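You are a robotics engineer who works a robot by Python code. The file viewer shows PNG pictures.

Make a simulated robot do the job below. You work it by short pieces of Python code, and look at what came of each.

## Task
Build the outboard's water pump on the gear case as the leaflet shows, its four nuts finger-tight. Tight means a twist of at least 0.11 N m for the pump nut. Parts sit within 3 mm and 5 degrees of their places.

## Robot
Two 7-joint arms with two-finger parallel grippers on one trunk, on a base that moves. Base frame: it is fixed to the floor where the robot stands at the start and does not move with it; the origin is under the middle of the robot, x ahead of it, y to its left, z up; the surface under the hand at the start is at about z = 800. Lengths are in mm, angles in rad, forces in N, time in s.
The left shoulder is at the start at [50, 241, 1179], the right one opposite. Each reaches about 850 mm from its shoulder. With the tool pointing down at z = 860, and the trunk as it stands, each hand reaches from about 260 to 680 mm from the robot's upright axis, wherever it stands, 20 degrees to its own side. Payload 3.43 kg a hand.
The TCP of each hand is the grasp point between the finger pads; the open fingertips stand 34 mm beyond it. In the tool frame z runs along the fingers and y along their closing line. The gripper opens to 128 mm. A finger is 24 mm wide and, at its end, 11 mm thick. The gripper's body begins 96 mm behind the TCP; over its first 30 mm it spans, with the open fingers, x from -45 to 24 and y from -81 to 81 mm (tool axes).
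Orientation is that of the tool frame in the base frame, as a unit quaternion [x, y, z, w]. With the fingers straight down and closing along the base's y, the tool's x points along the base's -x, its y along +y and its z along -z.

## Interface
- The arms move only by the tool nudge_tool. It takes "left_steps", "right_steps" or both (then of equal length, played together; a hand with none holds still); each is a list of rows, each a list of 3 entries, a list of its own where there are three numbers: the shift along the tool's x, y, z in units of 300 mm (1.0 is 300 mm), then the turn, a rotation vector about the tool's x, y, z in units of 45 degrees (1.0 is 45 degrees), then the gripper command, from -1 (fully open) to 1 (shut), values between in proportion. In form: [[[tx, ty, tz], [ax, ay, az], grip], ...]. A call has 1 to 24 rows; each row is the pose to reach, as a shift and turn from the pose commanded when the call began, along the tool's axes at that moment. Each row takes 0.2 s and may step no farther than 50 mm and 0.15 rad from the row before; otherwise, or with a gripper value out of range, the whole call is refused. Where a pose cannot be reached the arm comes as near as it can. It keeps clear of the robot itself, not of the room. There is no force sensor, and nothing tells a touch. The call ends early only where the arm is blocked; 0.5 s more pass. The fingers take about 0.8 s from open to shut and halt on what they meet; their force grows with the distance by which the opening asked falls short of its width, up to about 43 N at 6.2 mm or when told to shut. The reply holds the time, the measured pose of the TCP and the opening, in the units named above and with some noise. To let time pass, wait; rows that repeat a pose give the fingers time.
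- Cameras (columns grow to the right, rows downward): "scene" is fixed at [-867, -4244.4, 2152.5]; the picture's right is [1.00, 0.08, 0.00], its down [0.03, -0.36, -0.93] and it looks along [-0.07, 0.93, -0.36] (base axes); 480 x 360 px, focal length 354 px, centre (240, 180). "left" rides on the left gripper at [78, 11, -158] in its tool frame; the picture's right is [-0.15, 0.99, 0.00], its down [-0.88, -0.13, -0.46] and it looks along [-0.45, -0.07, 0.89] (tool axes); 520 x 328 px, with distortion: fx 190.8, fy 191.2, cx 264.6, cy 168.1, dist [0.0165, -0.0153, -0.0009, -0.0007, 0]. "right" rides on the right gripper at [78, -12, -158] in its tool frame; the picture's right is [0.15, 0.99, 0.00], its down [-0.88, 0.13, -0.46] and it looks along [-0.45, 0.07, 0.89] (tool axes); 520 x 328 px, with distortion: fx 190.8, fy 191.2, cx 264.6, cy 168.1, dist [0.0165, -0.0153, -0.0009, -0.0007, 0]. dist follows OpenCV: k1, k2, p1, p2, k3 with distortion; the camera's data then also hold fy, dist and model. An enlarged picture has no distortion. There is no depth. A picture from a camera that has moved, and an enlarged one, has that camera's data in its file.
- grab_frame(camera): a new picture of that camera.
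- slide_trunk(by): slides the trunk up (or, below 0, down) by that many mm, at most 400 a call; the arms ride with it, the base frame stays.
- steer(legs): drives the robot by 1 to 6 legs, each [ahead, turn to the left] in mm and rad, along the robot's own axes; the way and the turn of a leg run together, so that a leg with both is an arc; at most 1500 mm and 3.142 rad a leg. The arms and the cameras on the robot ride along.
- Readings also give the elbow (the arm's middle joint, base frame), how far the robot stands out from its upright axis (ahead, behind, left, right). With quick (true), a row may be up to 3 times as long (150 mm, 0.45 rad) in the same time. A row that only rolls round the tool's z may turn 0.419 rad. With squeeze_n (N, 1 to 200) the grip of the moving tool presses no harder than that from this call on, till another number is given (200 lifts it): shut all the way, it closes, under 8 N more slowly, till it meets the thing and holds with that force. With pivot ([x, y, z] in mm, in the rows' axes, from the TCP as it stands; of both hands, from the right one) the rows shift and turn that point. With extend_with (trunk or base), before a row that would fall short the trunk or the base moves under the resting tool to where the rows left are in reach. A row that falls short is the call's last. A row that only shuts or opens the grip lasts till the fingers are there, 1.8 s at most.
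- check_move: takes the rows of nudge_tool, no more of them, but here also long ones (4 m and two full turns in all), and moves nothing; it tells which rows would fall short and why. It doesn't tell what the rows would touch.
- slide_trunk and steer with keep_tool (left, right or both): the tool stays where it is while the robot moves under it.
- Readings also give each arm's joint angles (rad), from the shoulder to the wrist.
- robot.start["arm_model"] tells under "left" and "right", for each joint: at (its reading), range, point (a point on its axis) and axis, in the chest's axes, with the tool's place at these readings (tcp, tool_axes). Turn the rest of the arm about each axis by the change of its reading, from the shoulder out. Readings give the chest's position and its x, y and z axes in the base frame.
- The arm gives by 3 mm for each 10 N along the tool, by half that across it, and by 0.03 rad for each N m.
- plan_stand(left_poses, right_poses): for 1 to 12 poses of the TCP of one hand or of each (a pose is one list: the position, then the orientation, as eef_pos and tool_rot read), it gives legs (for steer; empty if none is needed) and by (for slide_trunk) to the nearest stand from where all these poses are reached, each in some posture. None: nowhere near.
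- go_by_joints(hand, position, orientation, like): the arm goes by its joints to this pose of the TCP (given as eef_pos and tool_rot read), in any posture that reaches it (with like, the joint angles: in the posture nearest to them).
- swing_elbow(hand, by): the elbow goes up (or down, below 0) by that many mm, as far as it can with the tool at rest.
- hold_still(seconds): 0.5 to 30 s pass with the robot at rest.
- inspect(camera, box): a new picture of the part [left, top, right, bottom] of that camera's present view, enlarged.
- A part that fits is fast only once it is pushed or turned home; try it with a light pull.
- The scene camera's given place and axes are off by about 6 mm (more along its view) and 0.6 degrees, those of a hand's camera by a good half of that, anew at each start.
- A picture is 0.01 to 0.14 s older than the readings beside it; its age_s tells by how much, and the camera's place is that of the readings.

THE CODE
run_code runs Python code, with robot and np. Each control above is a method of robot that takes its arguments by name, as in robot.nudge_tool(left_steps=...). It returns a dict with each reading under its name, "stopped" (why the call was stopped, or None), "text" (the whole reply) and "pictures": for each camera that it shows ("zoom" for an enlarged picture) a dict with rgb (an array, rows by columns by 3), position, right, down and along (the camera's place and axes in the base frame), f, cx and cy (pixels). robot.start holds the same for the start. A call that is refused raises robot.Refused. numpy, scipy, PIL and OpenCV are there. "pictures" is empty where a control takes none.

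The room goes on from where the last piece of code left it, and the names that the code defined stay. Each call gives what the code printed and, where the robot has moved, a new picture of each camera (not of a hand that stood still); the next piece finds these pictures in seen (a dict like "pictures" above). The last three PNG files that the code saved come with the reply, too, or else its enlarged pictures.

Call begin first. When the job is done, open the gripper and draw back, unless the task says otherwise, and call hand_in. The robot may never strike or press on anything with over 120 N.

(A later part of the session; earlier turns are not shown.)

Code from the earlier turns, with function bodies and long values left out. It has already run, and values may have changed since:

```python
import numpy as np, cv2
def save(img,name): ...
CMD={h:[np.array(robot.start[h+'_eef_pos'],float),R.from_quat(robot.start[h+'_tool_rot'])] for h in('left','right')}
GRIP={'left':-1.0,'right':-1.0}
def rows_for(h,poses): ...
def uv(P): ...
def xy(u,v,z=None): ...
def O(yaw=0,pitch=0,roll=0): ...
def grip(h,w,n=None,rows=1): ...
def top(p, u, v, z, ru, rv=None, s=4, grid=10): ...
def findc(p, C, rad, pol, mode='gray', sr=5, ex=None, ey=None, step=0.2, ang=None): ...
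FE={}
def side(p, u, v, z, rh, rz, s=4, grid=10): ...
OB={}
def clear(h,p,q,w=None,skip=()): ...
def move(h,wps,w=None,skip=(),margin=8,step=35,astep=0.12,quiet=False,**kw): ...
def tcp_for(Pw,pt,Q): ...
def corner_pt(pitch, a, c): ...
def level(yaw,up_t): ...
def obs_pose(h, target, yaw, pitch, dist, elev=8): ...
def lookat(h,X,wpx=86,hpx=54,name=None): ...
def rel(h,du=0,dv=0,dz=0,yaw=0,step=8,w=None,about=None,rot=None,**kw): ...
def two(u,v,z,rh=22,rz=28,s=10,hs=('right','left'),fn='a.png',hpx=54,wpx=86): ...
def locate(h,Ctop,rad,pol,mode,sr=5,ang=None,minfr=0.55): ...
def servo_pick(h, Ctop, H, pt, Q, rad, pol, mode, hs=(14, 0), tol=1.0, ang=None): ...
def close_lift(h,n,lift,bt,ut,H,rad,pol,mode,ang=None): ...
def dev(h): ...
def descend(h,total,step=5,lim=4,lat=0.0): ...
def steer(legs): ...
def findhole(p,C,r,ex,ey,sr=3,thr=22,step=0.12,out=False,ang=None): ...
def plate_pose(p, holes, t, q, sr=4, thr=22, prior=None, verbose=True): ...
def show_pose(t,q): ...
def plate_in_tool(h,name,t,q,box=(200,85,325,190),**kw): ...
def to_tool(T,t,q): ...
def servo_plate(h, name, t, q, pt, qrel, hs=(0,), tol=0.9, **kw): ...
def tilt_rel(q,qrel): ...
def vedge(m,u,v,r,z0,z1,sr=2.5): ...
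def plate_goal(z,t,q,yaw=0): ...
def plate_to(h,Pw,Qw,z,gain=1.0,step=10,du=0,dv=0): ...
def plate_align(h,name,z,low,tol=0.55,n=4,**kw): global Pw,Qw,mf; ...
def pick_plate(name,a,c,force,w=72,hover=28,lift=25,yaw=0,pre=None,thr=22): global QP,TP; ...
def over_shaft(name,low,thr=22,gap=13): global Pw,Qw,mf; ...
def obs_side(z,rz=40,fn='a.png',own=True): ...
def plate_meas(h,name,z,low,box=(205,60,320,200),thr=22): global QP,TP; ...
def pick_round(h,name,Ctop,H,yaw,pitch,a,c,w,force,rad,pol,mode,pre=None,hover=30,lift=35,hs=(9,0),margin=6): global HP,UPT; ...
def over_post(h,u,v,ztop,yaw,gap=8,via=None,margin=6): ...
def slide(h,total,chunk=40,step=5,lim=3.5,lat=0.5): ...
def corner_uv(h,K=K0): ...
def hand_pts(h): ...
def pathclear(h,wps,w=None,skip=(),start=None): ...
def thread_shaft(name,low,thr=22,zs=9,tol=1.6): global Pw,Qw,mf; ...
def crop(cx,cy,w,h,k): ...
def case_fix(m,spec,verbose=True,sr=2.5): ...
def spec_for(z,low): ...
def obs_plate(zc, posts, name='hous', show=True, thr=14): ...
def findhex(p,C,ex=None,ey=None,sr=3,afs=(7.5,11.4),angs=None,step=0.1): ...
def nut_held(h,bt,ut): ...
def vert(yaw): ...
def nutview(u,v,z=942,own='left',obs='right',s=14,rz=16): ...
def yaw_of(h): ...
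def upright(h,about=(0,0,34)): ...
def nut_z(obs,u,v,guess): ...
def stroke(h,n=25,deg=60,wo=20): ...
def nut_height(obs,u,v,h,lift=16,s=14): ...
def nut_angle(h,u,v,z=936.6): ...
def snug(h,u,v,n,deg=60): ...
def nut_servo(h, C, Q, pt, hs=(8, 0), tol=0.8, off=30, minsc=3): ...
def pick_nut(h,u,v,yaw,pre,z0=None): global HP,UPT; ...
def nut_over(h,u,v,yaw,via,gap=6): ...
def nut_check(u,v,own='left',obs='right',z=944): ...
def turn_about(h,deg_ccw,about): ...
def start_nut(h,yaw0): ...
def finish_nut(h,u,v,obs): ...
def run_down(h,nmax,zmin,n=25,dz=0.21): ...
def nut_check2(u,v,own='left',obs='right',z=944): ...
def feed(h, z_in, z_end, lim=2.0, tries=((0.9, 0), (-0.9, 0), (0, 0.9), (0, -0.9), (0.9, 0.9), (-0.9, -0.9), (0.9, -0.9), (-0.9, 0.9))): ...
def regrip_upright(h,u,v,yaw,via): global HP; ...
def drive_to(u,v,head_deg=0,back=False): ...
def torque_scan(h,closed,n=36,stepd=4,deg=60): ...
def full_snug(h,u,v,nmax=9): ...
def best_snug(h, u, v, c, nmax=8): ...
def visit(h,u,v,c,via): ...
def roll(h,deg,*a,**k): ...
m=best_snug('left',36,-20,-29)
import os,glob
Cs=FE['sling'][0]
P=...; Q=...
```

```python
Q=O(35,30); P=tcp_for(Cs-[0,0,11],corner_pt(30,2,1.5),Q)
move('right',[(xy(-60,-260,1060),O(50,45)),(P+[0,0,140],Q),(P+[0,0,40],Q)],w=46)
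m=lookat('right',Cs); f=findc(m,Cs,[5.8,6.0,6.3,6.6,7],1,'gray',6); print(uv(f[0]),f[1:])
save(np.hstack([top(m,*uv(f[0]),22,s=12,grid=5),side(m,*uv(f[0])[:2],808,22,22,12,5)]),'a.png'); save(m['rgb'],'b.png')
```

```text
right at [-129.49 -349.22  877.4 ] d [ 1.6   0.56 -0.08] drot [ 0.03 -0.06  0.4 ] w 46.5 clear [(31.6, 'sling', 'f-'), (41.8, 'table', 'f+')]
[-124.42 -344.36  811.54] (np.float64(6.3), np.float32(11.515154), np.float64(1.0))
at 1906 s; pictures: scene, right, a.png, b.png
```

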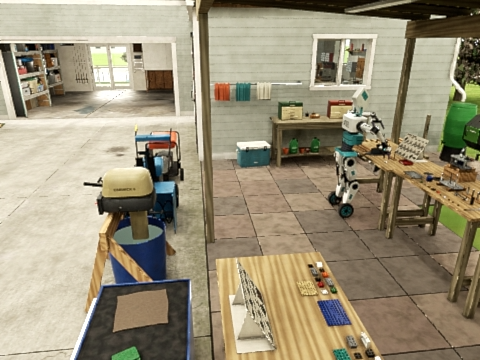

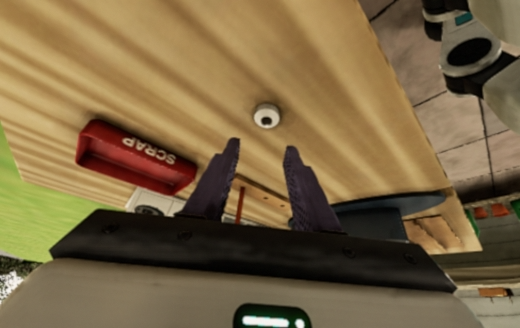

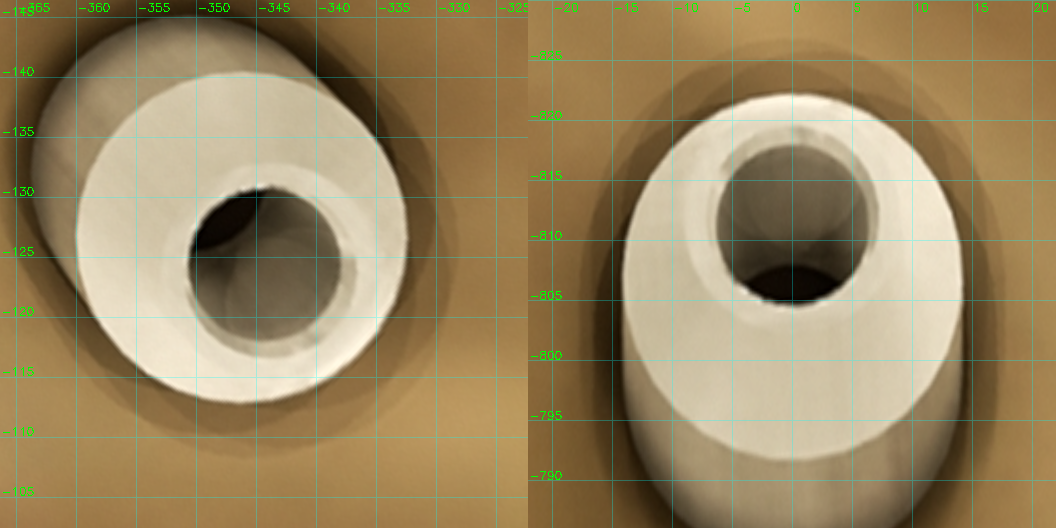

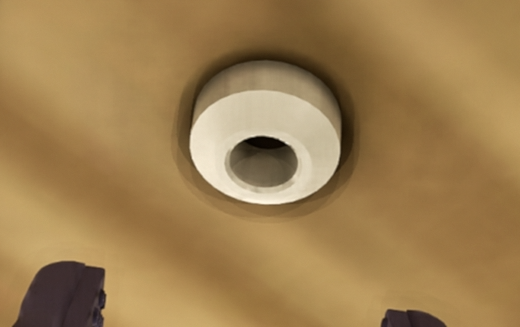

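```python
h='right'; Ctop=f[0].copy(); H=11.3; pt=corner_pt(30,2,1.5); rad=[6.0,6.3,6.6]
print(' clear at grasp',clear(h,tcp_for(Ctop-[0,0,H],pt,Q),Q,46,skip=('sling','table'))[:2])
m,bt,ut=servo_pick(h,Ctop,H,pt,Q,rad,1,'gray',hs=(14,5,0))
save(m['rgb'],'b.png')
```

```text
clear at grasp [(123.7, 'stand', 'f-'), (126.5, 'tray', 'f-')]
 part [-124.6  -344.54  811.54] r 6.3 fr 1.00 to go [ -2.29  -0.12 -40.47]
 part [-126.91 -345.11  811.54] r 6.3 fr 1.00 to go [ -1.57  -0.02 -13.44]
 part [-124.41 -343.75  811.54] r 6.3 fr 0.99 to go [ 0.48  0.59 -5.73]
 part [-125.94 -345.69  811.54] r 6.3 fr 0.97 to go [-0.87 -0.27  0.22]
at 1910 s; pictures: scene, right, b.png
```

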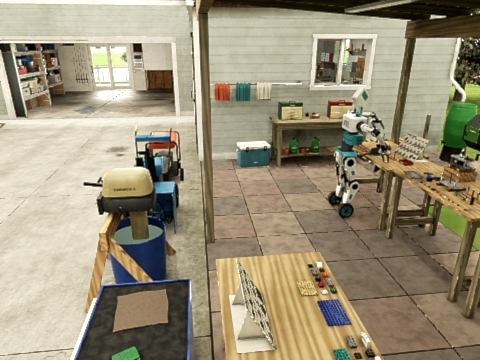

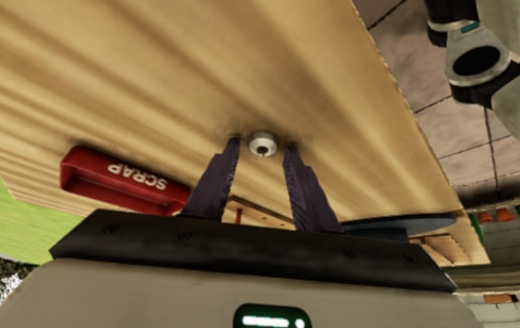

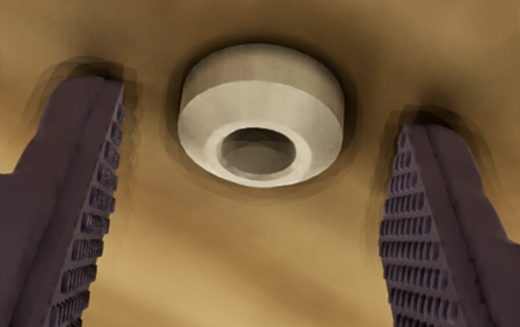

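```python
pt=corner_pt(30,3,1.5)
m,bt,ut=servo_pick(h,Ctop,H,pt,Q,rad,1,'gray',hs=(0,),tol=0.8)
HP=close_lift(h,25,35,bt,ut,H,rad,1,'gray'); UPT=ut; OB.pop('sling',None); print(HP,UPT,bt)
```

```text
part [-125.92 -345.65  811.54] r 6.3 fr 0.98 to go [-1.69 -0.77  0.18]
 part [-125.99 -344.46  811.54] r 6.3 fr 1.00 to go [1.59 0.09 0.21]
 part [-124.45 -344.97  811.54] r 6.3 fr 1.00 to go [ 0.25 -0.03 -1.59]
 part [-123.38 -344.44  811.54] r 6.3 fr 1.00 to go [0.36 0.15 0.65]
right at [-134.64 -350.01  871.1 ] d [-0.41 -0.01  0.44] drot [-0.2   0.15 -0.11] w 26.6
w 26.6 26.6 before [ 3.91 -0.08 26.6 ] held [(array([ 3.94,  0.58, 26.58]), 6.3, 0.93), (array([ 3.94,  0.57, 26.58]), 6.3, 0.98)]
[ 9.53  0.57 36.4 ] [-0.49 -0.   -0.87] [ 9.5  -0.08 36.42]
at 1918 s; pictures: scene, right, a.png
```

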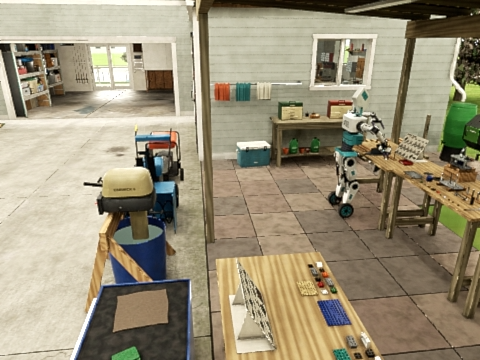

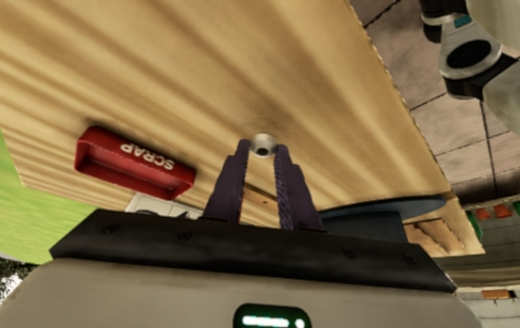

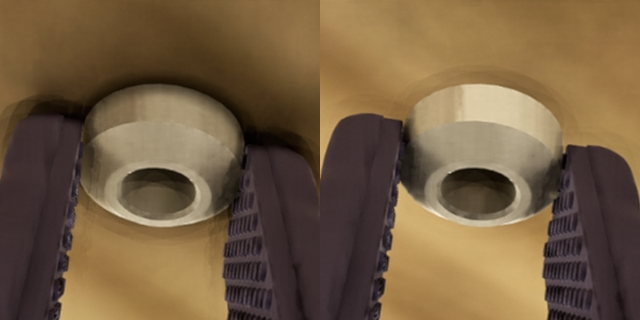

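```python
rel('right',0,0,90,step=25)
over_post('right',0,0,1064.6,5,gap=6,via=[(xy(-100,-300,1100),O(30,30)),(xy(-40,-100,1140),O(15,30))])
ms=two(0,0,1068)
```

```text
right at [-134.02 -349.93  960.  ] d [ 0.22  0.06 -0.66] drot [-0.2   0.15 -0.11] w 26.6
right at [  -9.73   -1.07 1134.  ] d [-0.09  0.34  2.05] drot [ 0.34 -0.23  0.28] w 26.4 clear [(31.5, 'shaft', 'f-'), (111.4, 'otherhand', 'f+root')]
fine right err [-0.46 -0.97  0.4 ] [ 0.2  -0.07  0.25]
right right=(0.17,-0.99) tan elev 0.87 dist 205
left right=(-1.00,0.04) tan elev 0.19 dist 329
at 1927 s; pictures: scene, right, a.png
```

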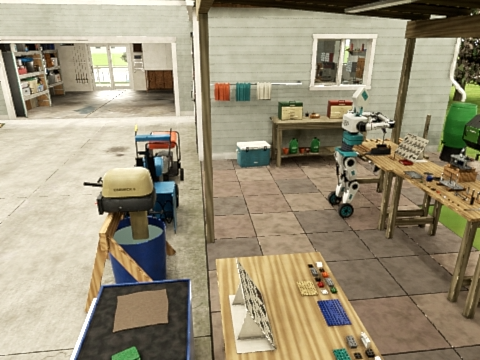

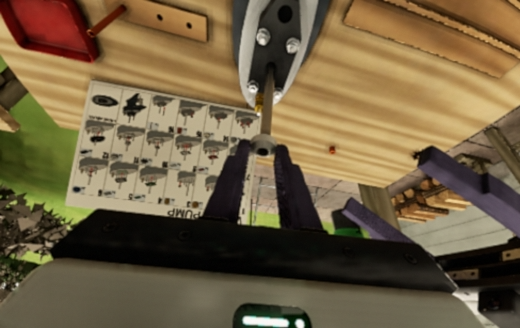

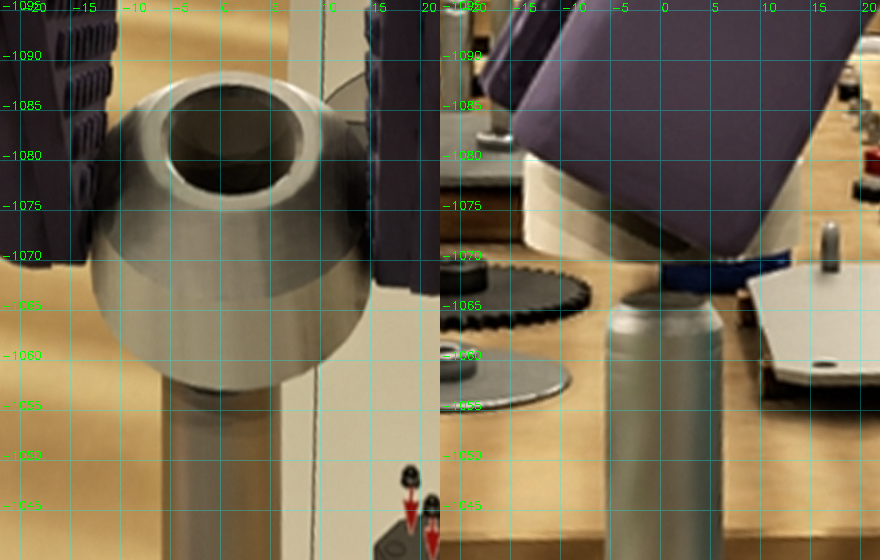

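```python
rel('right',0,0.8,-3)
ok=descend('right',20,step=4,lim=3.5)
ms=two(0,0,1055)
```

```text
right at [ -10.46   -1.63 1105.9 ] d [-0.68 -0.74  1.83] drot [ 0.17 -0.1   0.18] w 26.4
 down 4.0 z 1101.1 dev [0.3 0.1 1. ] [ 0.2 -0.1  0.1]
 down 8.0 z 1098.0 dev [0.7 0.1 1.9] [ 0.2 -0.1  0.1]
 down 12.0 z 1095.0 dev [0.4 0.6 2.9] [ 0.2 -0.1  0.2]
 down 16.0 z 1091.1 dev [-0.7 -0.5  3.1] [ 0.2 -0.1  0.1]
 down 20.0 z 1086.2 dev [ 0.4 -0.3  2.1] [ 0.2 -0.1  0.2]
right right=(0.16,-0.99) tan elev 0.83 dist 198
left right=(-1.00,0.04) tan elev 0.23 dist 332
at 1935 s; pictures: scene, right, a.png
```

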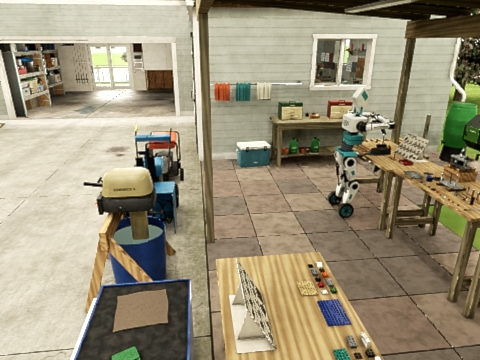

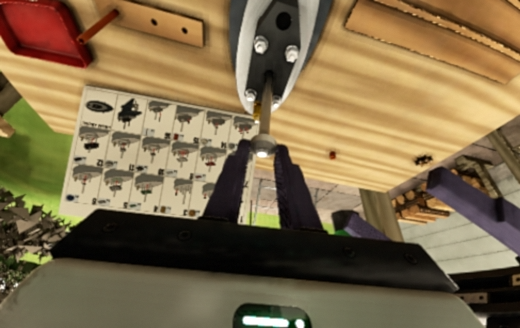

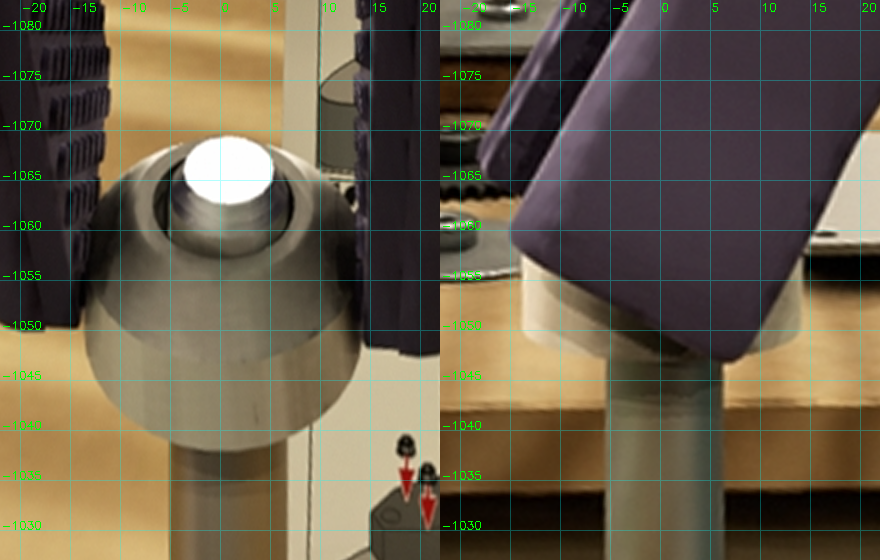

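```python
print(pathclear('right',[(CMD['right'][0]-[0,0,122],CMD['right'][1])],40,('shaft',)))
ok=slide('right',108,chunk=18,step=5,lim=5.0)
P,Q=obs_pose('left',xy(0,0,945),-90,58,350,10)
ms=two(0,0,940)
```

```text
[(-0.3, 'housOn', 'f+'), (8.5, 'nFR', 'f-'), (12.3, 'nFL', 'f+'), (12.7, 'sFR', 'f-')]
 down 18.0 z 1068.1 dev [ 0.2 -0.3  2. ] [ 0.2 -0.1  0.1]
 down 36.0 z 1049.0 dev [0.6 0.3 0.9] [ 0.1 -0.1  0.2]
 down 54.0 z 1031.0 dev [ 1.2 -0.2  1. ] [ 0.1 -0.1  0.2]
 down 72.0 z 1014.4 dev [ 0.8 -0.2  2.3] [0.2 0.1 0.2]
 down 90.0 z 994.7 dev [ 0.4 -0.2  0.6] [ 0.2 -0.1  0.2]
 down 108.0 z 977.1 dev [0.3 0.2 1. ] [ 0.2 -0.1  0.1]
right right=(0.16,-0.99) tan elev 0.86 dist 202
left right=(-1.00,0.04) tan elev 0.59 dist 375
at 1946 s; pictures: scene, right, a.png
```

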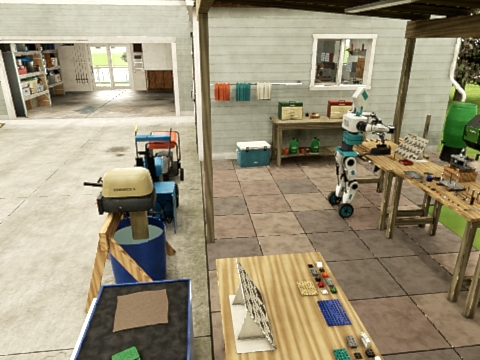

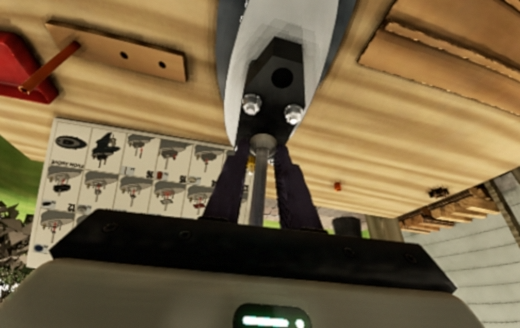

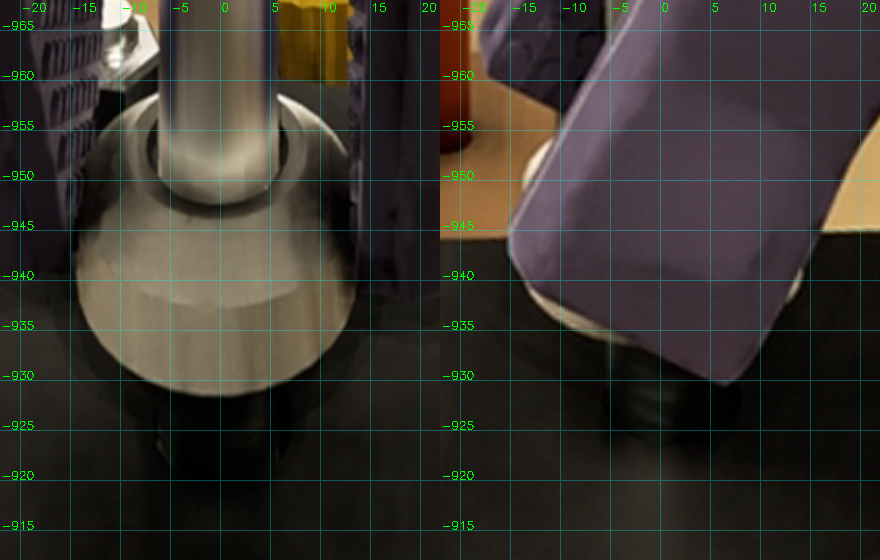

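```python
descend('right',9,step=4.5,lim=3.5)
descend('right',9,step=2.25,lim=3.8)
ms=two(0,0,935)
```

```text
down 4.5 z 973.4 dev [-0.7 -0.2  1.8] [ 0.1 -0.2  0.1]
 down 9.0 z 969.0 dev [ 0.1 -0.4  1.9] [ 0.1 -0.1  0.2]
 down 2.2 z 966.3 dev [ 1.  -0.4  1.5] [ 0.1 -0.1  0.1]
 down 4.5 z 964.0 dev [-0.5  0.4  1.4] [ 0.1 -0.1  0. ]
 down 6.8 z 963.0 dev [-0.4  0.1  2.7] [ 0.1 -0.1  0.1]
 down 9.0 z 963.0 dev [0.2 0.2 4.9] [ 0.1 -0.2  0. ]
 lagging: stop
right right=(0.16,-0.99) tan elev 0.80 dist 196
left right=(-1.00,0.04) tan elev 0.61 dist 379
at 1953 s; pictures: scene, right, a.png
```

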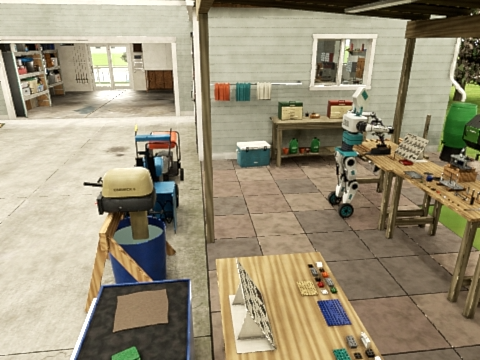

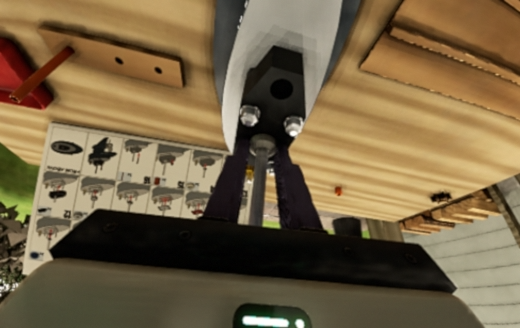

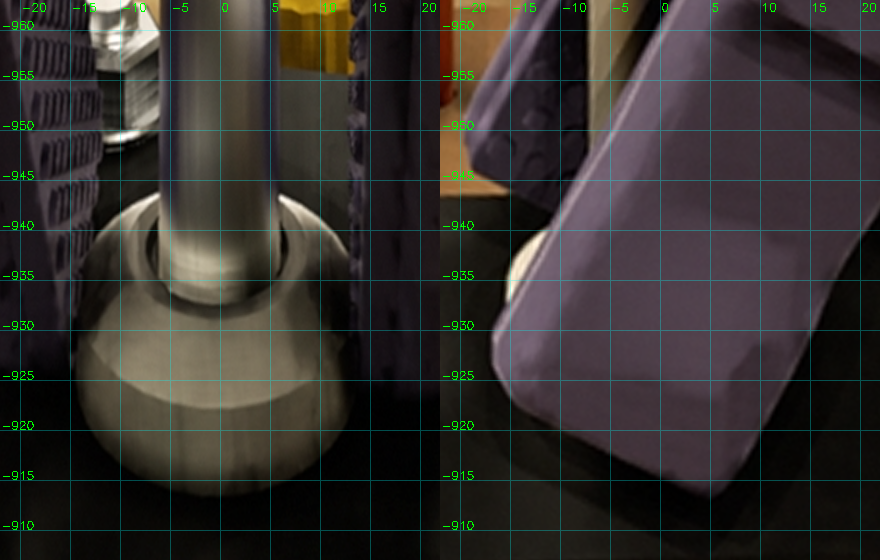

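```python
rel('right',0,0,2.5); grip('right',44,rows=2); rel('right',0,0,35); rel('right',-55,0,10,step=15)
OB['slingOn']=None; OB.pop('slingOn')
print(OB['coupOn'],OB['housOn'],OB['tube'],OB['stand'],OB['grom'],OB['leaflet'],OB['imp2'])
ms=two(0,0,933)
```

```text
48  -5.47 897.6 ]
 [ 84.48  -5.47 900.6 ]
 [ 84.48  -5.47 903.6 ]
 [ 84.48  -5.47 906.6 ]
 [ 84.48  -5.47 909.6 ]
 [ 84.48  -5.47 910.6 ]
 [ 89.13  -8.84 888.6 ]
 [ 89.13  -8.84 891.6 ]
 [ 89.13  -8.84 894.6 ]
 [ 89.13  -8.84 897.6 ]
 [ 89.13  -8.84 900.6 ]
 [ 89.13  -8.84 903.6 ]
 [ 89.13  -8.84 906.6 ]
 [ 89.13  -8.84 909.6 ]
 [ 89.13  -8.84 910.6 ]
 [ 94.87  -8.84 888.6 ]
 [ 94.87  -8.84 891.6 ]
 [ 94.87  -8.84 894.6 ]
 [ 94.87  -8.84 897.6 ]
 [ 94.87  -8.84 900.6 ]
 [ 94.87  -8.84 903.6 ]
 [ 94.87  -8.84 906.6 ]
 [ 94.87  -8.84 909.6 ]
 [ 94.87  -8.84 910.6 ]
 [ 99.52  -5.47 888.6 ]
 [ 99.52  -5.47 891.6 ]
 [ 99.52  -5.47 894.6 ]
 [ 99.52  -5.47 897.6 ]
 [ 99.52  -5.47 900.6 ]
 [ 99.52  -5.47 903.6 ]
 [ 99.52  -5.47 906.6 ]
 [ 99.52  -5.47 909.6 ]
 [ 99.52  -5.47 910.6 ]
 [ 92.     0.   910.6 ]
 [ 92.     0.   910.6 ]
 [ 92.     0.   910.6 ]
 [ 92.     0.   910.6 ]
 [ 92.     0.   910.6 ]
 [ 92.     0.   910.6 ]
 [ 92.     0.   910.6 ]
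 [ 92.     0.   910.6 ]
 [ 92.     0.   910.6 ]
 [ 92.     0.   910.6 ]
 [ 96.     0.   910.6 ]
 [ 95.24   2.35 910.6 ]
 [ 93.24   3.8  910.6 ]
 [ 90.76   3.8  910.6 ]
 [ 88.76   2.35 910.6 ]
 [ 88.     0.   910.6 ]
 [ 88.76  -2.35 910.6 ]
 [ 90.76  -3.8  910.6 ]
 [ 93.24  -3.8  910.6 ]
 [ 95.24  -2.35 910.6 ]
 [100.     0.   910.6 ]
 [ 98.47   4.7  910.6 ]
 [ 94.47   7.61 910.6 ]
 [ 89.53   7.61 910.6 ]
 [ 85.53   4.7  910.6 ]
 [ 84.     0.   910.6 ]
 [ 85.53  -4.7  910.6 ]
 [ 89.53  -7.61 910.6 ]
 [ 94.47  -7.61 910.6 ]
 [ 98.47  -4.7  910.6 ]] [[-47.   -29.   896.  ]
 [-47.   -29.   898.82]
 [-47.   -29.   901.64]
 ...
 [-47.    20.   921.36]
 [-47.    20.   924.18]
 [-47.    20.   927.  ]] [[  33.6 -260.   800.5]
 [  33.6 -260.   803.5]
 [  33.6 -260.   806.5]
 ...
 [  29.6 -260.   910. ]
 [  29.6 -260.   910. ]
 [  29.6 -260.   910. ]] [[   8.   -285.    800.5 ]
 [   8.   -285.    804.67]
 [   8.   -285.    808.83]
 ...
 [  52.   -120.    804.67]
 [  52.   -120.    808.83]
 [  52.   -120.    813.  ]] [[278.   264.   800.5 ]
 [278.   264.   803.5 ]
 [278.   264.   806.5 ]
 [278.   264.   809.5 ]
 [278.   264.   812.5 ]
 [278.   264.   815.5 ]
 [278.   264.   818.5 ]
 [278.   264.   821.  ]
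 [276.28 269.29 800.5 ]
 [276.28 269.29 803.5 ]
 [276.28 269.29 806.5 ]
 [276.28 269.29 809.5 ]
 [276.28 269.29 812.5 ]
 [276.28 269.29 815.5 ]
 [276.28 269.29 818.5 ]
 [276.28 269.29 821.  ]
 [271.78 272.56 800.5 ]
 [271.78 272.56 803.5 ]
 [271.78 272.56 806.5 ]
 [271.78 272.56 809.5 ]
 [271.78 272.56 812.5 ]
 [271.78 272.56 815.5 ]
 [271.78 272.56 818.5 ]
 [271.78 272.56 821.  ]
 [266.22 272.56 800.5 ]
 [266.22 272.56 803.5 ]
 [266.22 272.56 806.5 ]
 [266.22 272.56 809.5 ]
 [266.22 272.56 812.5 ]
 [266.22 272.56 815.5 ]
 [266.22 272.56 818.5 ]
 [266.22 272.56 821.  ]
 [261.72 269.29 800.5 ]
 [261.72 269.29 803.5 ]
 [261.72 269.29 806.5 ]
 [261.72 269.29 809.5 ]
 [261.72 269.29 812.5 ]
 [261.72 269.29 815.5 ]
 [261.72 269.29 818.5 ]
 [261.72 269.29 821.  ]
 [260.   264.   800.5 ]
 [260.   264.   803.5 ]
 [260.   264.   806.5 ]
 [260.   264.   809.5 ]
 [260.   264.   812.5 ]
 [260.   264.   815.5 ]
 [260.   264.   818.5 ]
 [260.   264.   821.  ]
 [261.72 258.71 800.5 ]
 [261.72 258.71 803.5 ]
 [261.72 258.71 806.5 ]
 [261.72 258.71 809.5 ]
 [261.72 258.71 812.5 ]
 [261.72 258.71 815.5 ]
 [261.72 258.71 818.5 ]
 [261.72 258.71 821.  ]
 [266.22 255.44 800.5 ]
 [266.22 255.44 803.5 ]
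 [266.22 255.44 806.5 ]
 [266.22 255.44 809.5 ]
 [266.22 255.44 812.5 ]
 [266.22 255.44 815.5 ]
 [266.22 255.44 818.5 ]
 [266.22 255.44 821.  ]
 [271.78 255.44 800.5 ]
 [271.78 255.44 803.5 ]
 [271.78 255.44 806.5 ]
 [271.78 255.44 809.5 ]
 [271.78 255.44 812.5 ]
 [271.78 255.44 815.5 ]
 [271.78 255.44 818.5 ]
 [271.78 255.44 821.  ]
 [276.28 258.71 800.5 ]
 [276.28 258.71 803.5 ]
 [276.28 258.71 806.5 ]
 [276.28 258.71 809.5 ]
 [276.28 258.71 812.5 ]
 [276.28 258.71 815.5 ]
 [276.28 258.71 818.5 ]
 [276.28 258.71 821.  ]
 [269.   264.   821.  ]
 [269.   264.   821.  ]
 [269.   264.   821.  ]
 [269.   264.   821.  ]
 [269.   264.   821.  ]
 [269.   264.   821.  ]
 [269.   264.   821.  ]
 [269.   264.   821.  ]
 [269.   264.   821.  ]
 [269.   264.   821.  ]
 [273.   264.   821.  ]
 [272.24 266.35 821.  ]
 [270.24 267.8  821.  ]
 [267.76 267.8  821.  ]
 [265.76 266.35 821.  ]
 [265.   264.   821.  ]
 [265.76 261.65 821.  ]
 [267.76 260.2  821.  ]
 [270.24 260.2  821.  ]
 [272.24 261.65 821.  ]
 [277.   264.   821.  ]
 [275.47 268.7  821.  ]
 [271.47 271.61 821.  ]
 [266.53 271.61 821.  ]
 [262.53 268.7  821.  ]
 [261.   264.   821.  ]
 [262.53 259.3  821.  ]
 [266.53 256.39 821.  ]
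 [271.47 256.39 821.  ]
 [275.47 259.3  821.  ]] [[ 210.   -397.    801.  ]
 [ 209.66 -389.85  801.  ]
 [ 209.32 -382.69  801.  ]
 ...
 [ 347.95   18.15 1071.49]
 [ 347.61   25.3  1071.49]
 [ 347.27   32.45 1071.49]] [[232.   535.   800.5 ]
 [232.   535.   803.5 ]
 [232.   535.   806.5 ]
 [232.   535.   809.5 ]
 [232.   535.   812.5 ]
 [232.   535.   815.5 ]
 [232.   535.   817.  ]
 [227.99 547.34 800.5 ]
 [227.99 547.34 803.5 ]
 [227.99 547.34 806.5 ]
 [227.99 547.34 809.5 ]
 [227.99 547.34 812.5 ]
 [227.99 547.34 815.5 ]
 [227.99 547.34 817.  ]
 [217.49 554.97 800.5 ]
 [217.49 554.97 803.5 ]
 [217.49 554.97 806.5 ]
 [217.49 554.97 809.5 ]
 [217.49 554.97 812.5 ]
 [217.49 554.97 815.5 ]
 [217.49 554.97 817.  ]
 [204.51 554.97 800.5 ]
 [204.51 554.97 803.5 ]
 [204.51 554.97 806.5 ]
 [204.51 554.97 809.5 ]
 [204.51 554.97 812.5 ]
 [204.51 554.97 815.5 ]
 [204.51 554.97 817.  ]
 [194.01 547.34 800.5 ]
 [194.01 547.34 803.5 ]
 [194.01 547.34 806.5 ]
 [194.01 547.34 809.5 ]
 [194.01 547.34 812.5 ]
 [194.01 547.34 815.5 ]
 [194.01 547.34 817.  ]
 [190.   535.   800.5 ]
 [190.   535.   803.5 ]
 [190.   535.   806.5 ]
 [190.   535.   809.5 ]
 [190.   535.   812.5 ]
 [190.   535.   815.5 ]
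 [190.   535.   817.  ]
 [194.01 522.66 800.5 ]
 [194.01 522.66 803.5 ]
 [194.01 522.66 806.5 ]
 [194.01 522.66 809.5 ]
 [194.01 522.66 812.5 ]
 [194.01 522.66 815.5 ]
 [194.01 522.66 817.  ]
 [204.51 515.03 800.5 ]
 [204.51 515.03 803.5 ]
 [204.51 515.03 806.5 ]
 [204.51 515.03 809.5 ]
 [204.51 515.03 812.5 ]
 [204.51 515.03 815.5 ]
 [204.51 515.03 817.  ]
 [217.49 515.03 800.5 ]
 [217.49 515.03 803.5 ]
 [217.49 515.03 806.5 ]
 [217.49 515.03 809.5 ]
 [217.49 515.03 812.5 ]
 [217.49 515.03 815.5 ]
 [217.49 515.03 817.  ]
 [227.99 522.66 800.5 ]
 [227.99 522.66 803.5 ]
 [227.99 522.66 806.5 ]
 [227.99 522.66 809.5 ]
 [227.99 522.66 812.5 ]
 [227.99 522.66 815.5 ]
 [227.99 522.66 817.  ]
 [211.   535.   817.  ]
 [211.   535.   817.  ]
 [211.   535.   817.  ]
 [211.   535.   817.  ]
 [211.   535.   817.  ]
 [211.   535.   817.  ]
 [211.   535.   817.  ]
 [211.   535.   817.  ]
 [211.   535.   817.  ]
 [211.   535.   817.  ]
 [215.   535.   817.  ]
 [214.24 537.35 817.  ]
 [212.24 538.8  817.  ]
 [209.76 538.8  817.  ]
 [207.76 537.35 817.  ]
 [207.   535.   817.  ]
 [207.76 532.65 817.  ]
 [209.76 531.2  817.  ]
 [212.24 531.2  817.  ]
 [214.24 532.65 817.  ]
 [219.   535.   817.  ]
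 [217.47 539.7  817.  ]
 [213.47 542.61 817.  ]
 [208.53 542.61 817.  ]
 [204.53 539.7  817.  ]
 [203.   535.   817.  ]
 [204.53 530.3  817.  ]
 [208.53 527.39 817.  ]
 [213.47 527.39 817.  ]
 [217.47 530.3  817.  ]
 [223.   535.   817.  ]
 [220.71 542.05 817.  ]
 [214.71 546.41 817.  ]
 [207.29 546.41 817.  ]
 [201.29 542.05 817.  ]
 [199.   535.   817.  ]
 [201.29 527.95 817.  ]
 [207.29 523.59 817.  ]
 [214.71 523.59 817.  ]
 [220.71 527.95 817.  ]
 [227.   535.   817.  ]
 [223.94 544.4  817.  ]
 [215.94 550.22 817.  ]
 [206.06 550.22 817.  ]
 [198.06 544.4  817.  ]
 [195.   535.   817.  ]
 [198.06 525.6  817.  ]
 [206.06 519.78 817.  ]
 [215.94 519.78 817.  ]
 [223.94 525.6  817.  ]
 [231.   535.   817.  ]
 [227.18 546.76 817.  ]
 [217.18 554.02 817.  ]
 [204.82 554.02 817.  ]
 [194.82 546.76 817.  ]
 [191.   535.   817.  ]
 [194.82 523.24 817.  ]
 [204.82 515.98 817.  ]
 [217.18 515.98 817.  ]
 [227.18 523.24 817.  ]]
right right=(0.12,-0.99) tan elev 0.82 dist 268
left right=(-1.00,0.04) tan elev 0.61 dist 380
at 1958 s; pictures: scene, right, a.png
```

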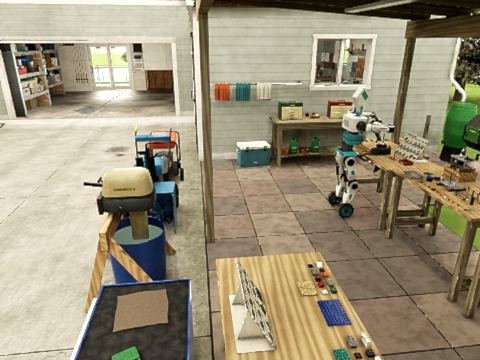

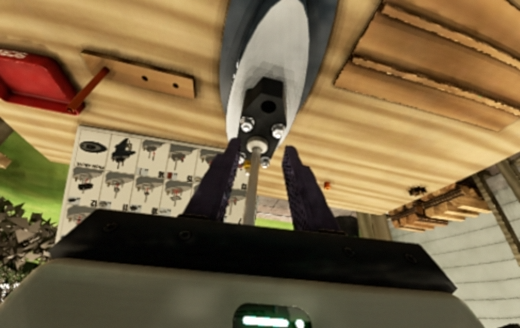

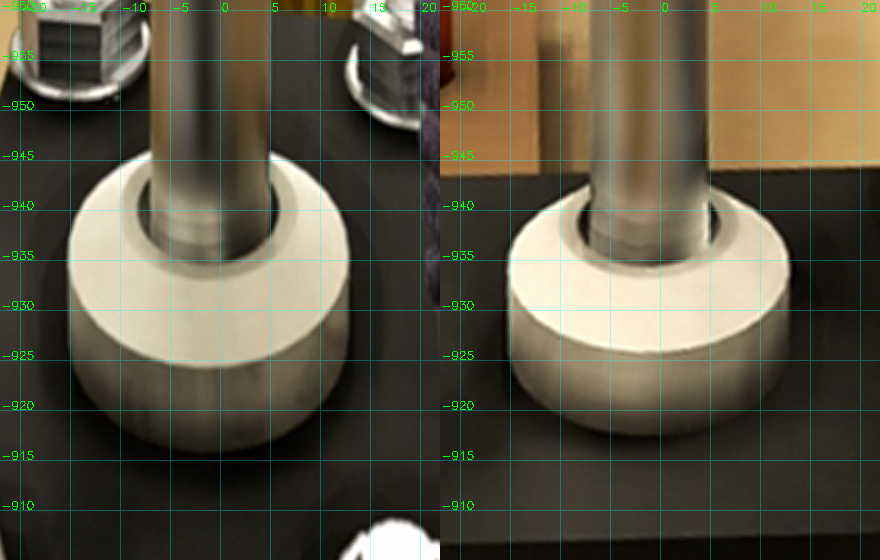

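```python
th=np.linspace(0,2*np.pi,16,endpoint=False)
OB['slingOn']=np.array([[14*np.cos(t),14*np.sin(t),z] for t in th for z in (928,931,935)]+[[8*np.cos(t),8*np.sin(t),939] for t in th])
P,Q=obs_pose('right',xy(-64,0,940),90,62,310,10); print(uv(P))
move('right',[(xy(-90,-30,1040),O(10,30)),(xy(-90,-130,1060),O(50,45)),(P,Q)],w=100)
Cg=FE['grom'][0].copy(); Cg[2]=821.3
Q=O(5,30); P=tcp_for(Cg-[0,0,21],corner_pt(30,2.5,12.5),Q)
move('left',[(xy(20,220,1100),O(-45,40)),(P+[0,0,140],Q),(P+[0,0,40],Q)],w=36)
m=lookat('left',Cg); f=findc(m,Cg,[4.2,4.6,4.9,5.2],1,'R',6); print(uv(f[0]),f[1:])
save(np.hstack([top(m,*uv(f[0]),22,s=12,grid=5),side(m,*uv(f[0])[:2],810,22,22,12,5)]),'a.png'); save(m['rgb'],'b.png')
```

```text
[ -64.   -122.83 1032.09]
Traceback (most recent call last):
  File "code160", line 5, in <module>
    move('right',[(xy(-90,-30,1040),O(10,30)),(xy(-90,-130,1060),O(50,45)),(P,Q)],w=100)
    ~~~~^^^^^^^^^^^^^^^^^^^^^^^^^^^^^^^^^^^^^^^^^^^^^^^^^^^^^^^^^^^^^^^^^^^^^^^^^^^^^^^^
  File "code36", line 57, in move
    if 'every row is in reach' not in t: raise RuntimeError(t)
                                         ^^^^^^^^^^^^^^^^^^^^^
RuntimeError: right hand would fall short: row 2, 3 (row 2: joint 4 at its end (1 is at the shoulder); short by 58.0 mm and 0.419 rad; another posture of the arm reaches the last pose; with extend_with the robot looks for a place from which the rows are in reach)
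at 1958 s; pictures: scene
```

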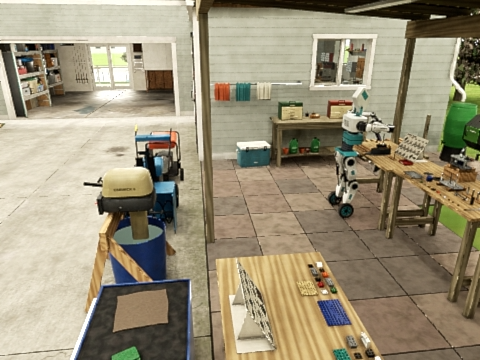

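```python
def tryp(h,wps,w=None):
    t=robot.check_move(**{h+'_steps':rows_for(h,[(P,Q,GRIP[h]) for P,Q in wps])})['text']
    return t[:130],pathclear(h,wps,w,())[:1]
for yaw,pit in((90,62),(100,62),(105,55),(95,50)):
    P,Q=obs_pose('right',xy(-64,0,940),yaw,pit,320,10)
    print(yaw,pit,uv(P),tryp('right',[(xy(-70,-20,1030),O(10,30)),(xy(-55,-90,1040),O(50,32)),(xy(-50,-130,1040),O(85,40)),(P,Q)],60))
```

```text
90 62 [ -64.   -132.34 1035.18] ('every row is in reach', [(43.4, 'shaft', 'f-')])
100 62 [ -41.02 -130.33 1035.18] ('every row is in reach', [(43.4, 'shaft', 'f-')])
105 55 [ -33.01 -115.67 1050.6 ] ('every row is in reach', [(43.4, 'shaft', 'f-')])
95 50 [ -54.44 -109.24 1060.61] ('every row is in reach', [(43.4, 'shaft', 'f-')])
at 1958 s; pictures: scene
```

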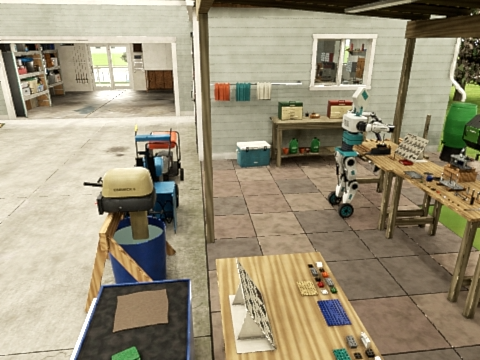

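```python
P,Q=obs_pose('right',xy(-64,0,940),90,66,330,10); print(uv(P))
move('right',[(xy(-70,-20,1030),O(10,30)),(xy(-55,-90,1040),O(50,32)),(xy(-50,-130,1040),O(85,40)),(P,Q)],w=70)
Cg=FE['grom'][0].copy(); Cg[2]=821.3
Q=O(5,30); P=tcp_for(Cg-[0,0,21],corner_pt(30,2.5,12.5),Q)
move('left',[(xy(20,220,1100),O(-45,40)),(P+[0,0,140],Q),(P+[0,0,40],Q)],w=36)
m=lookat('left',Cg); f=findc(m,Cg,[4.2,4.6,4.9,5.2],1,'R',6); print(uv(f[0]),f[1:])
save(np.hstack([top(m,*uv(f[0]),22,s=12,grid=5),side(m,*uv(f[0])[:2],810,22,22,12,5)]),'a.png'); save(m['rgb'],'b.png')
```

```text
[ -64.   -148.36 1028.13]
right at [ -63.48 -147.41 1029.  ] d [0.52 0.95 0.87] drot [0.16 0.03 0.09] w 70.3 clear [(45.8, 'sNR', 'f-'), (46.0, 'sNL', 'f+')]
left at [258.43 260.78 887.2 ] d [-1.47 -2.28 -1.04] drot [ 0.17  0.01 -0.22] w 35.5 clear [(33.1, 'grom', 'f+'), (52.6, 'table', 'f+')]
[268.03 262.07 821.3 ] (np.float64(4.9), np.float32(13.83107), np.float64(1.0))
at 1967 s; pictures: scene, right, left, a.png, b.png
```

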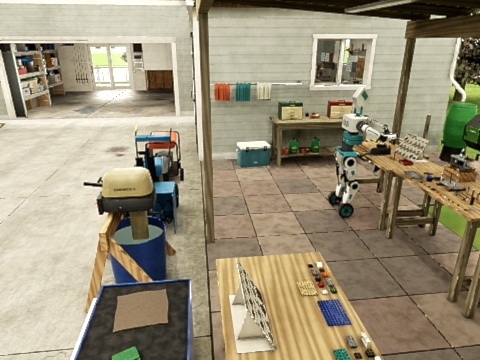

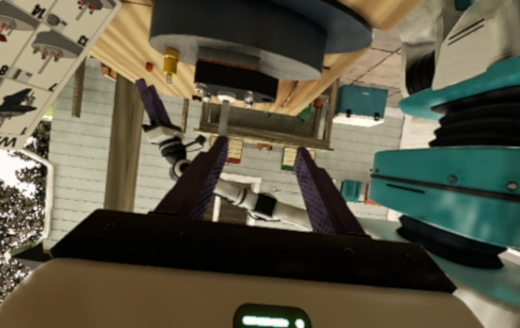

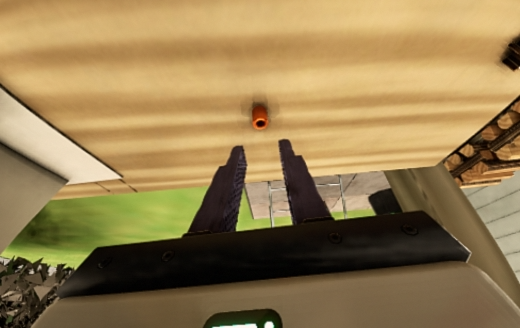

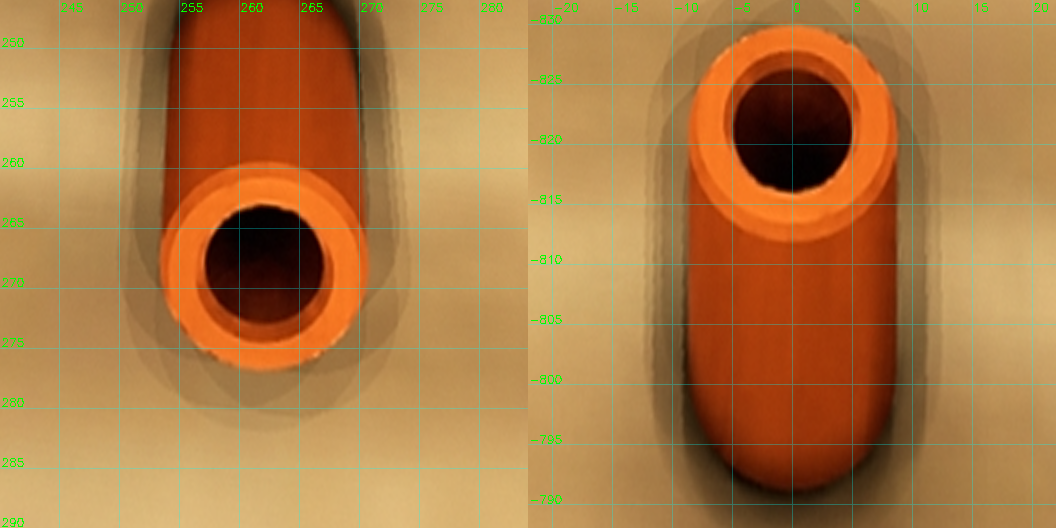

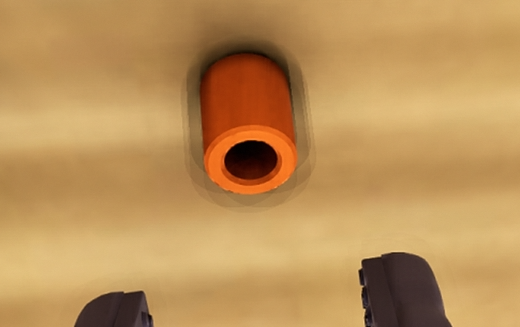

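```python
h='left'; Ctop=f[0].copy(); H=21.2; pt=corner_pt(30,3,12); rad=[4.6,4.9,5.2]
m,bt,ut=servo_pick(h,Ctop,H,pt,Q,rad,1,'R',hs=(16,6,0),tol=0.9)
save(m['rgb'],'b.png')
```

```text
part [267.83 261.97 821.3 ] r 4.9 fr 1.00 to go [ -0.22   1.47 -39.94]
 part [266.52 263.19 821.3 ] r 4.9 fr 0.99 to go [ -2.75  -1.02 -15.85]
 part [267.45 263.15 821.3 ] r 4.9 fr 1.00 to go [ 0.64 -0.42 -7.69]
 part [268.9  262.75 821.3 ] r 4.9 fr 1.00 to go [ 2.31 -0.84  0.  ]
 part [267.44 265.04 821.3 ] r 4.9 fr 1.00 to go [-1.06  0.02  0.15]
 part [267.1  263.15 821.3 ] r 4.9 fr 1.00 to go [-0.4   0.03  0.08]
at 1974 s; pictures: scene, left, b.png
```

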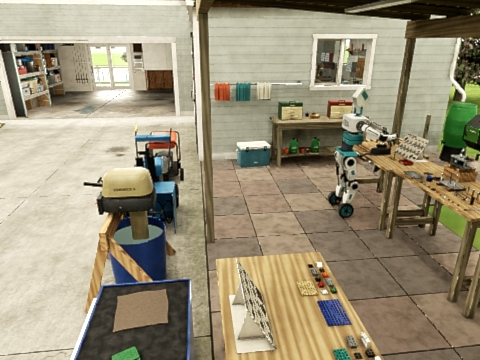

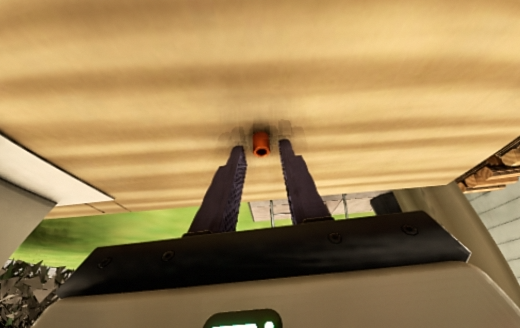

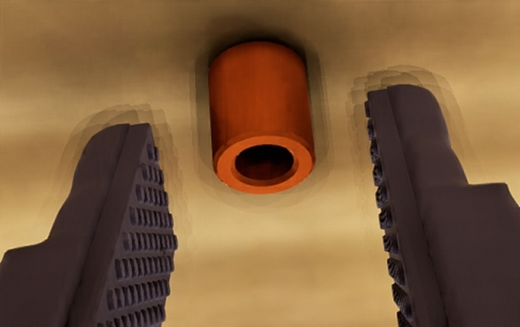

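```python
HP=close_lift(h,25,35,bt,ut,H,rad,1,'R'); UPT=ut; OB.pop('grom',None); print(HP,UPT,bt)
```

```text
left at [258.88 262.01 880.6 ] d [ 0.1  -0.32 -1.3 ] drot [-0.    0.07 -0.15] w 16.2
w 16.2 16.2 before [ 5.07  0.04 27.28] held [(array([ 5.1 ,  0.11, 27.26]), 4.9, 0.99), (array([ 5.1 ,  0.11, 27.26]), 4.9, 0.94)]
[15.73  0.13 45.6 ] [-0.5  -0.   -0.87] [15.7   0.06 45.62]
at 1978 s; pictures: scene, left, a.png
```

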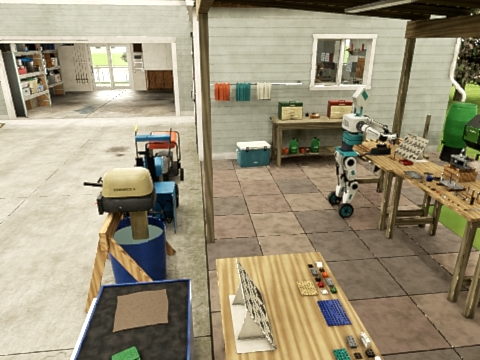

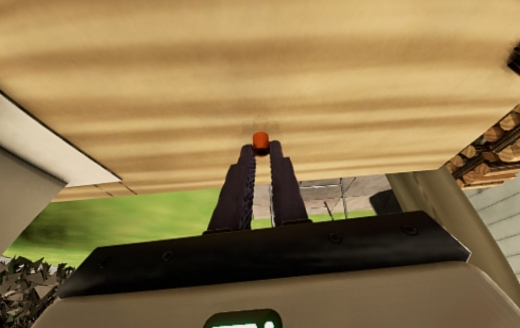

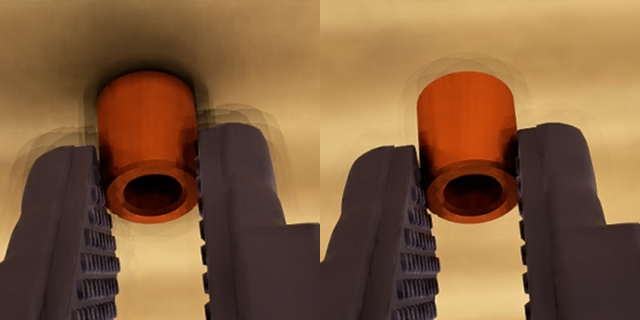

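```python
rel('left',0,0,110,step=25)
Qh=level(-5,UPT); Pa=tcp_for(xy(-64,0,927+6),HP,Qh)
via=[(xy(100,220,1030),O(-10,30)),(xy(-70,120,1030),O(-15,30))]
print(tryp('left',via+[(Pa+[0,0,25],Qh),(Pa,Qh),(Pa-[0,0,17],Qh)]))
over_post('left',-64,0,927,-5,gap=12,via=via)
ms=two(-64,0,935,rh=22,rz=24)
```

```text
left at [259.47 260.36 991.8 ] d [ 0.69 -1.97 -0.1 ] drot [-0.    0.07 -0.15] w 16.2
('every row is in reach', [(0.9, 'housOn', 'f+')])
left at [ -74.72    2.51 1011.8 ] d [-1.5   1.8   0.45] drot [-0.05  0.27 -0.2 ] w 16.2 clear [(39.6, 'shaft', 'f+'), (44.8, 'sNL', 'f+')]
fine left err [-0.27 -1.4   0.32] [0.35 0.15 0.17]
right right=(1.00,0.03) tan elev 0.27 dist 332
left right=(-0.15,-0.99) tan elev 0.95 dist 210
at 1987 s; pictures: scene, left, a.png
```

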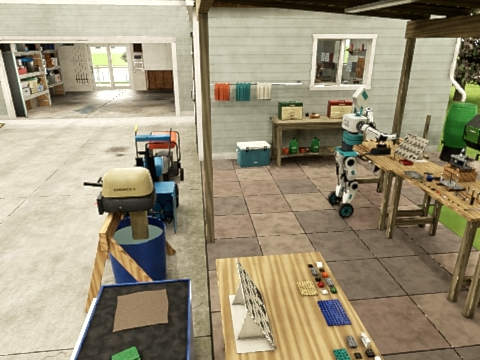

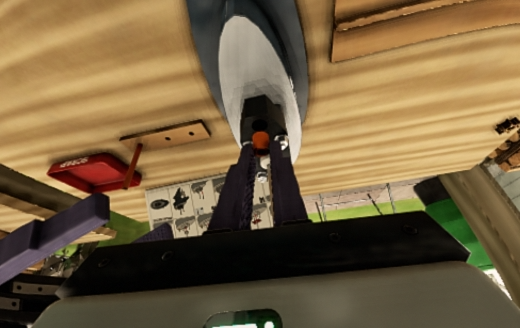

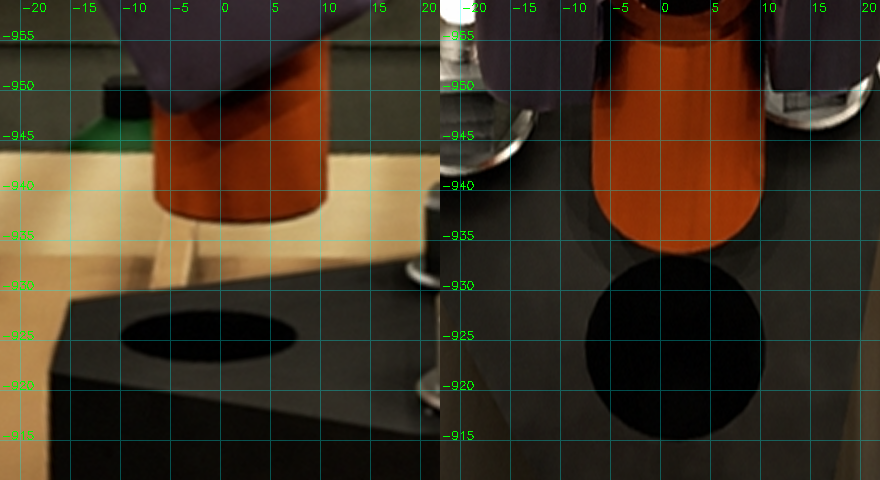

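```python
rel('left',-2.9,0.6,-9,step=4)
ms=two(-64,0,932,rh=18,rz=20,s=12)
```

```text
left at [-76.58   2.38 977.4 ] d [-0.38  1.48 -0.04] drot [0.23 0.17 0.08] w 16.2
right right=(1.00,0.03) tan elev 0.28 dist 333
left right=(-0.17,-0.99) tan elev 0.90 dist 210
at 1989 s; pictures: scene, left, a.png
```

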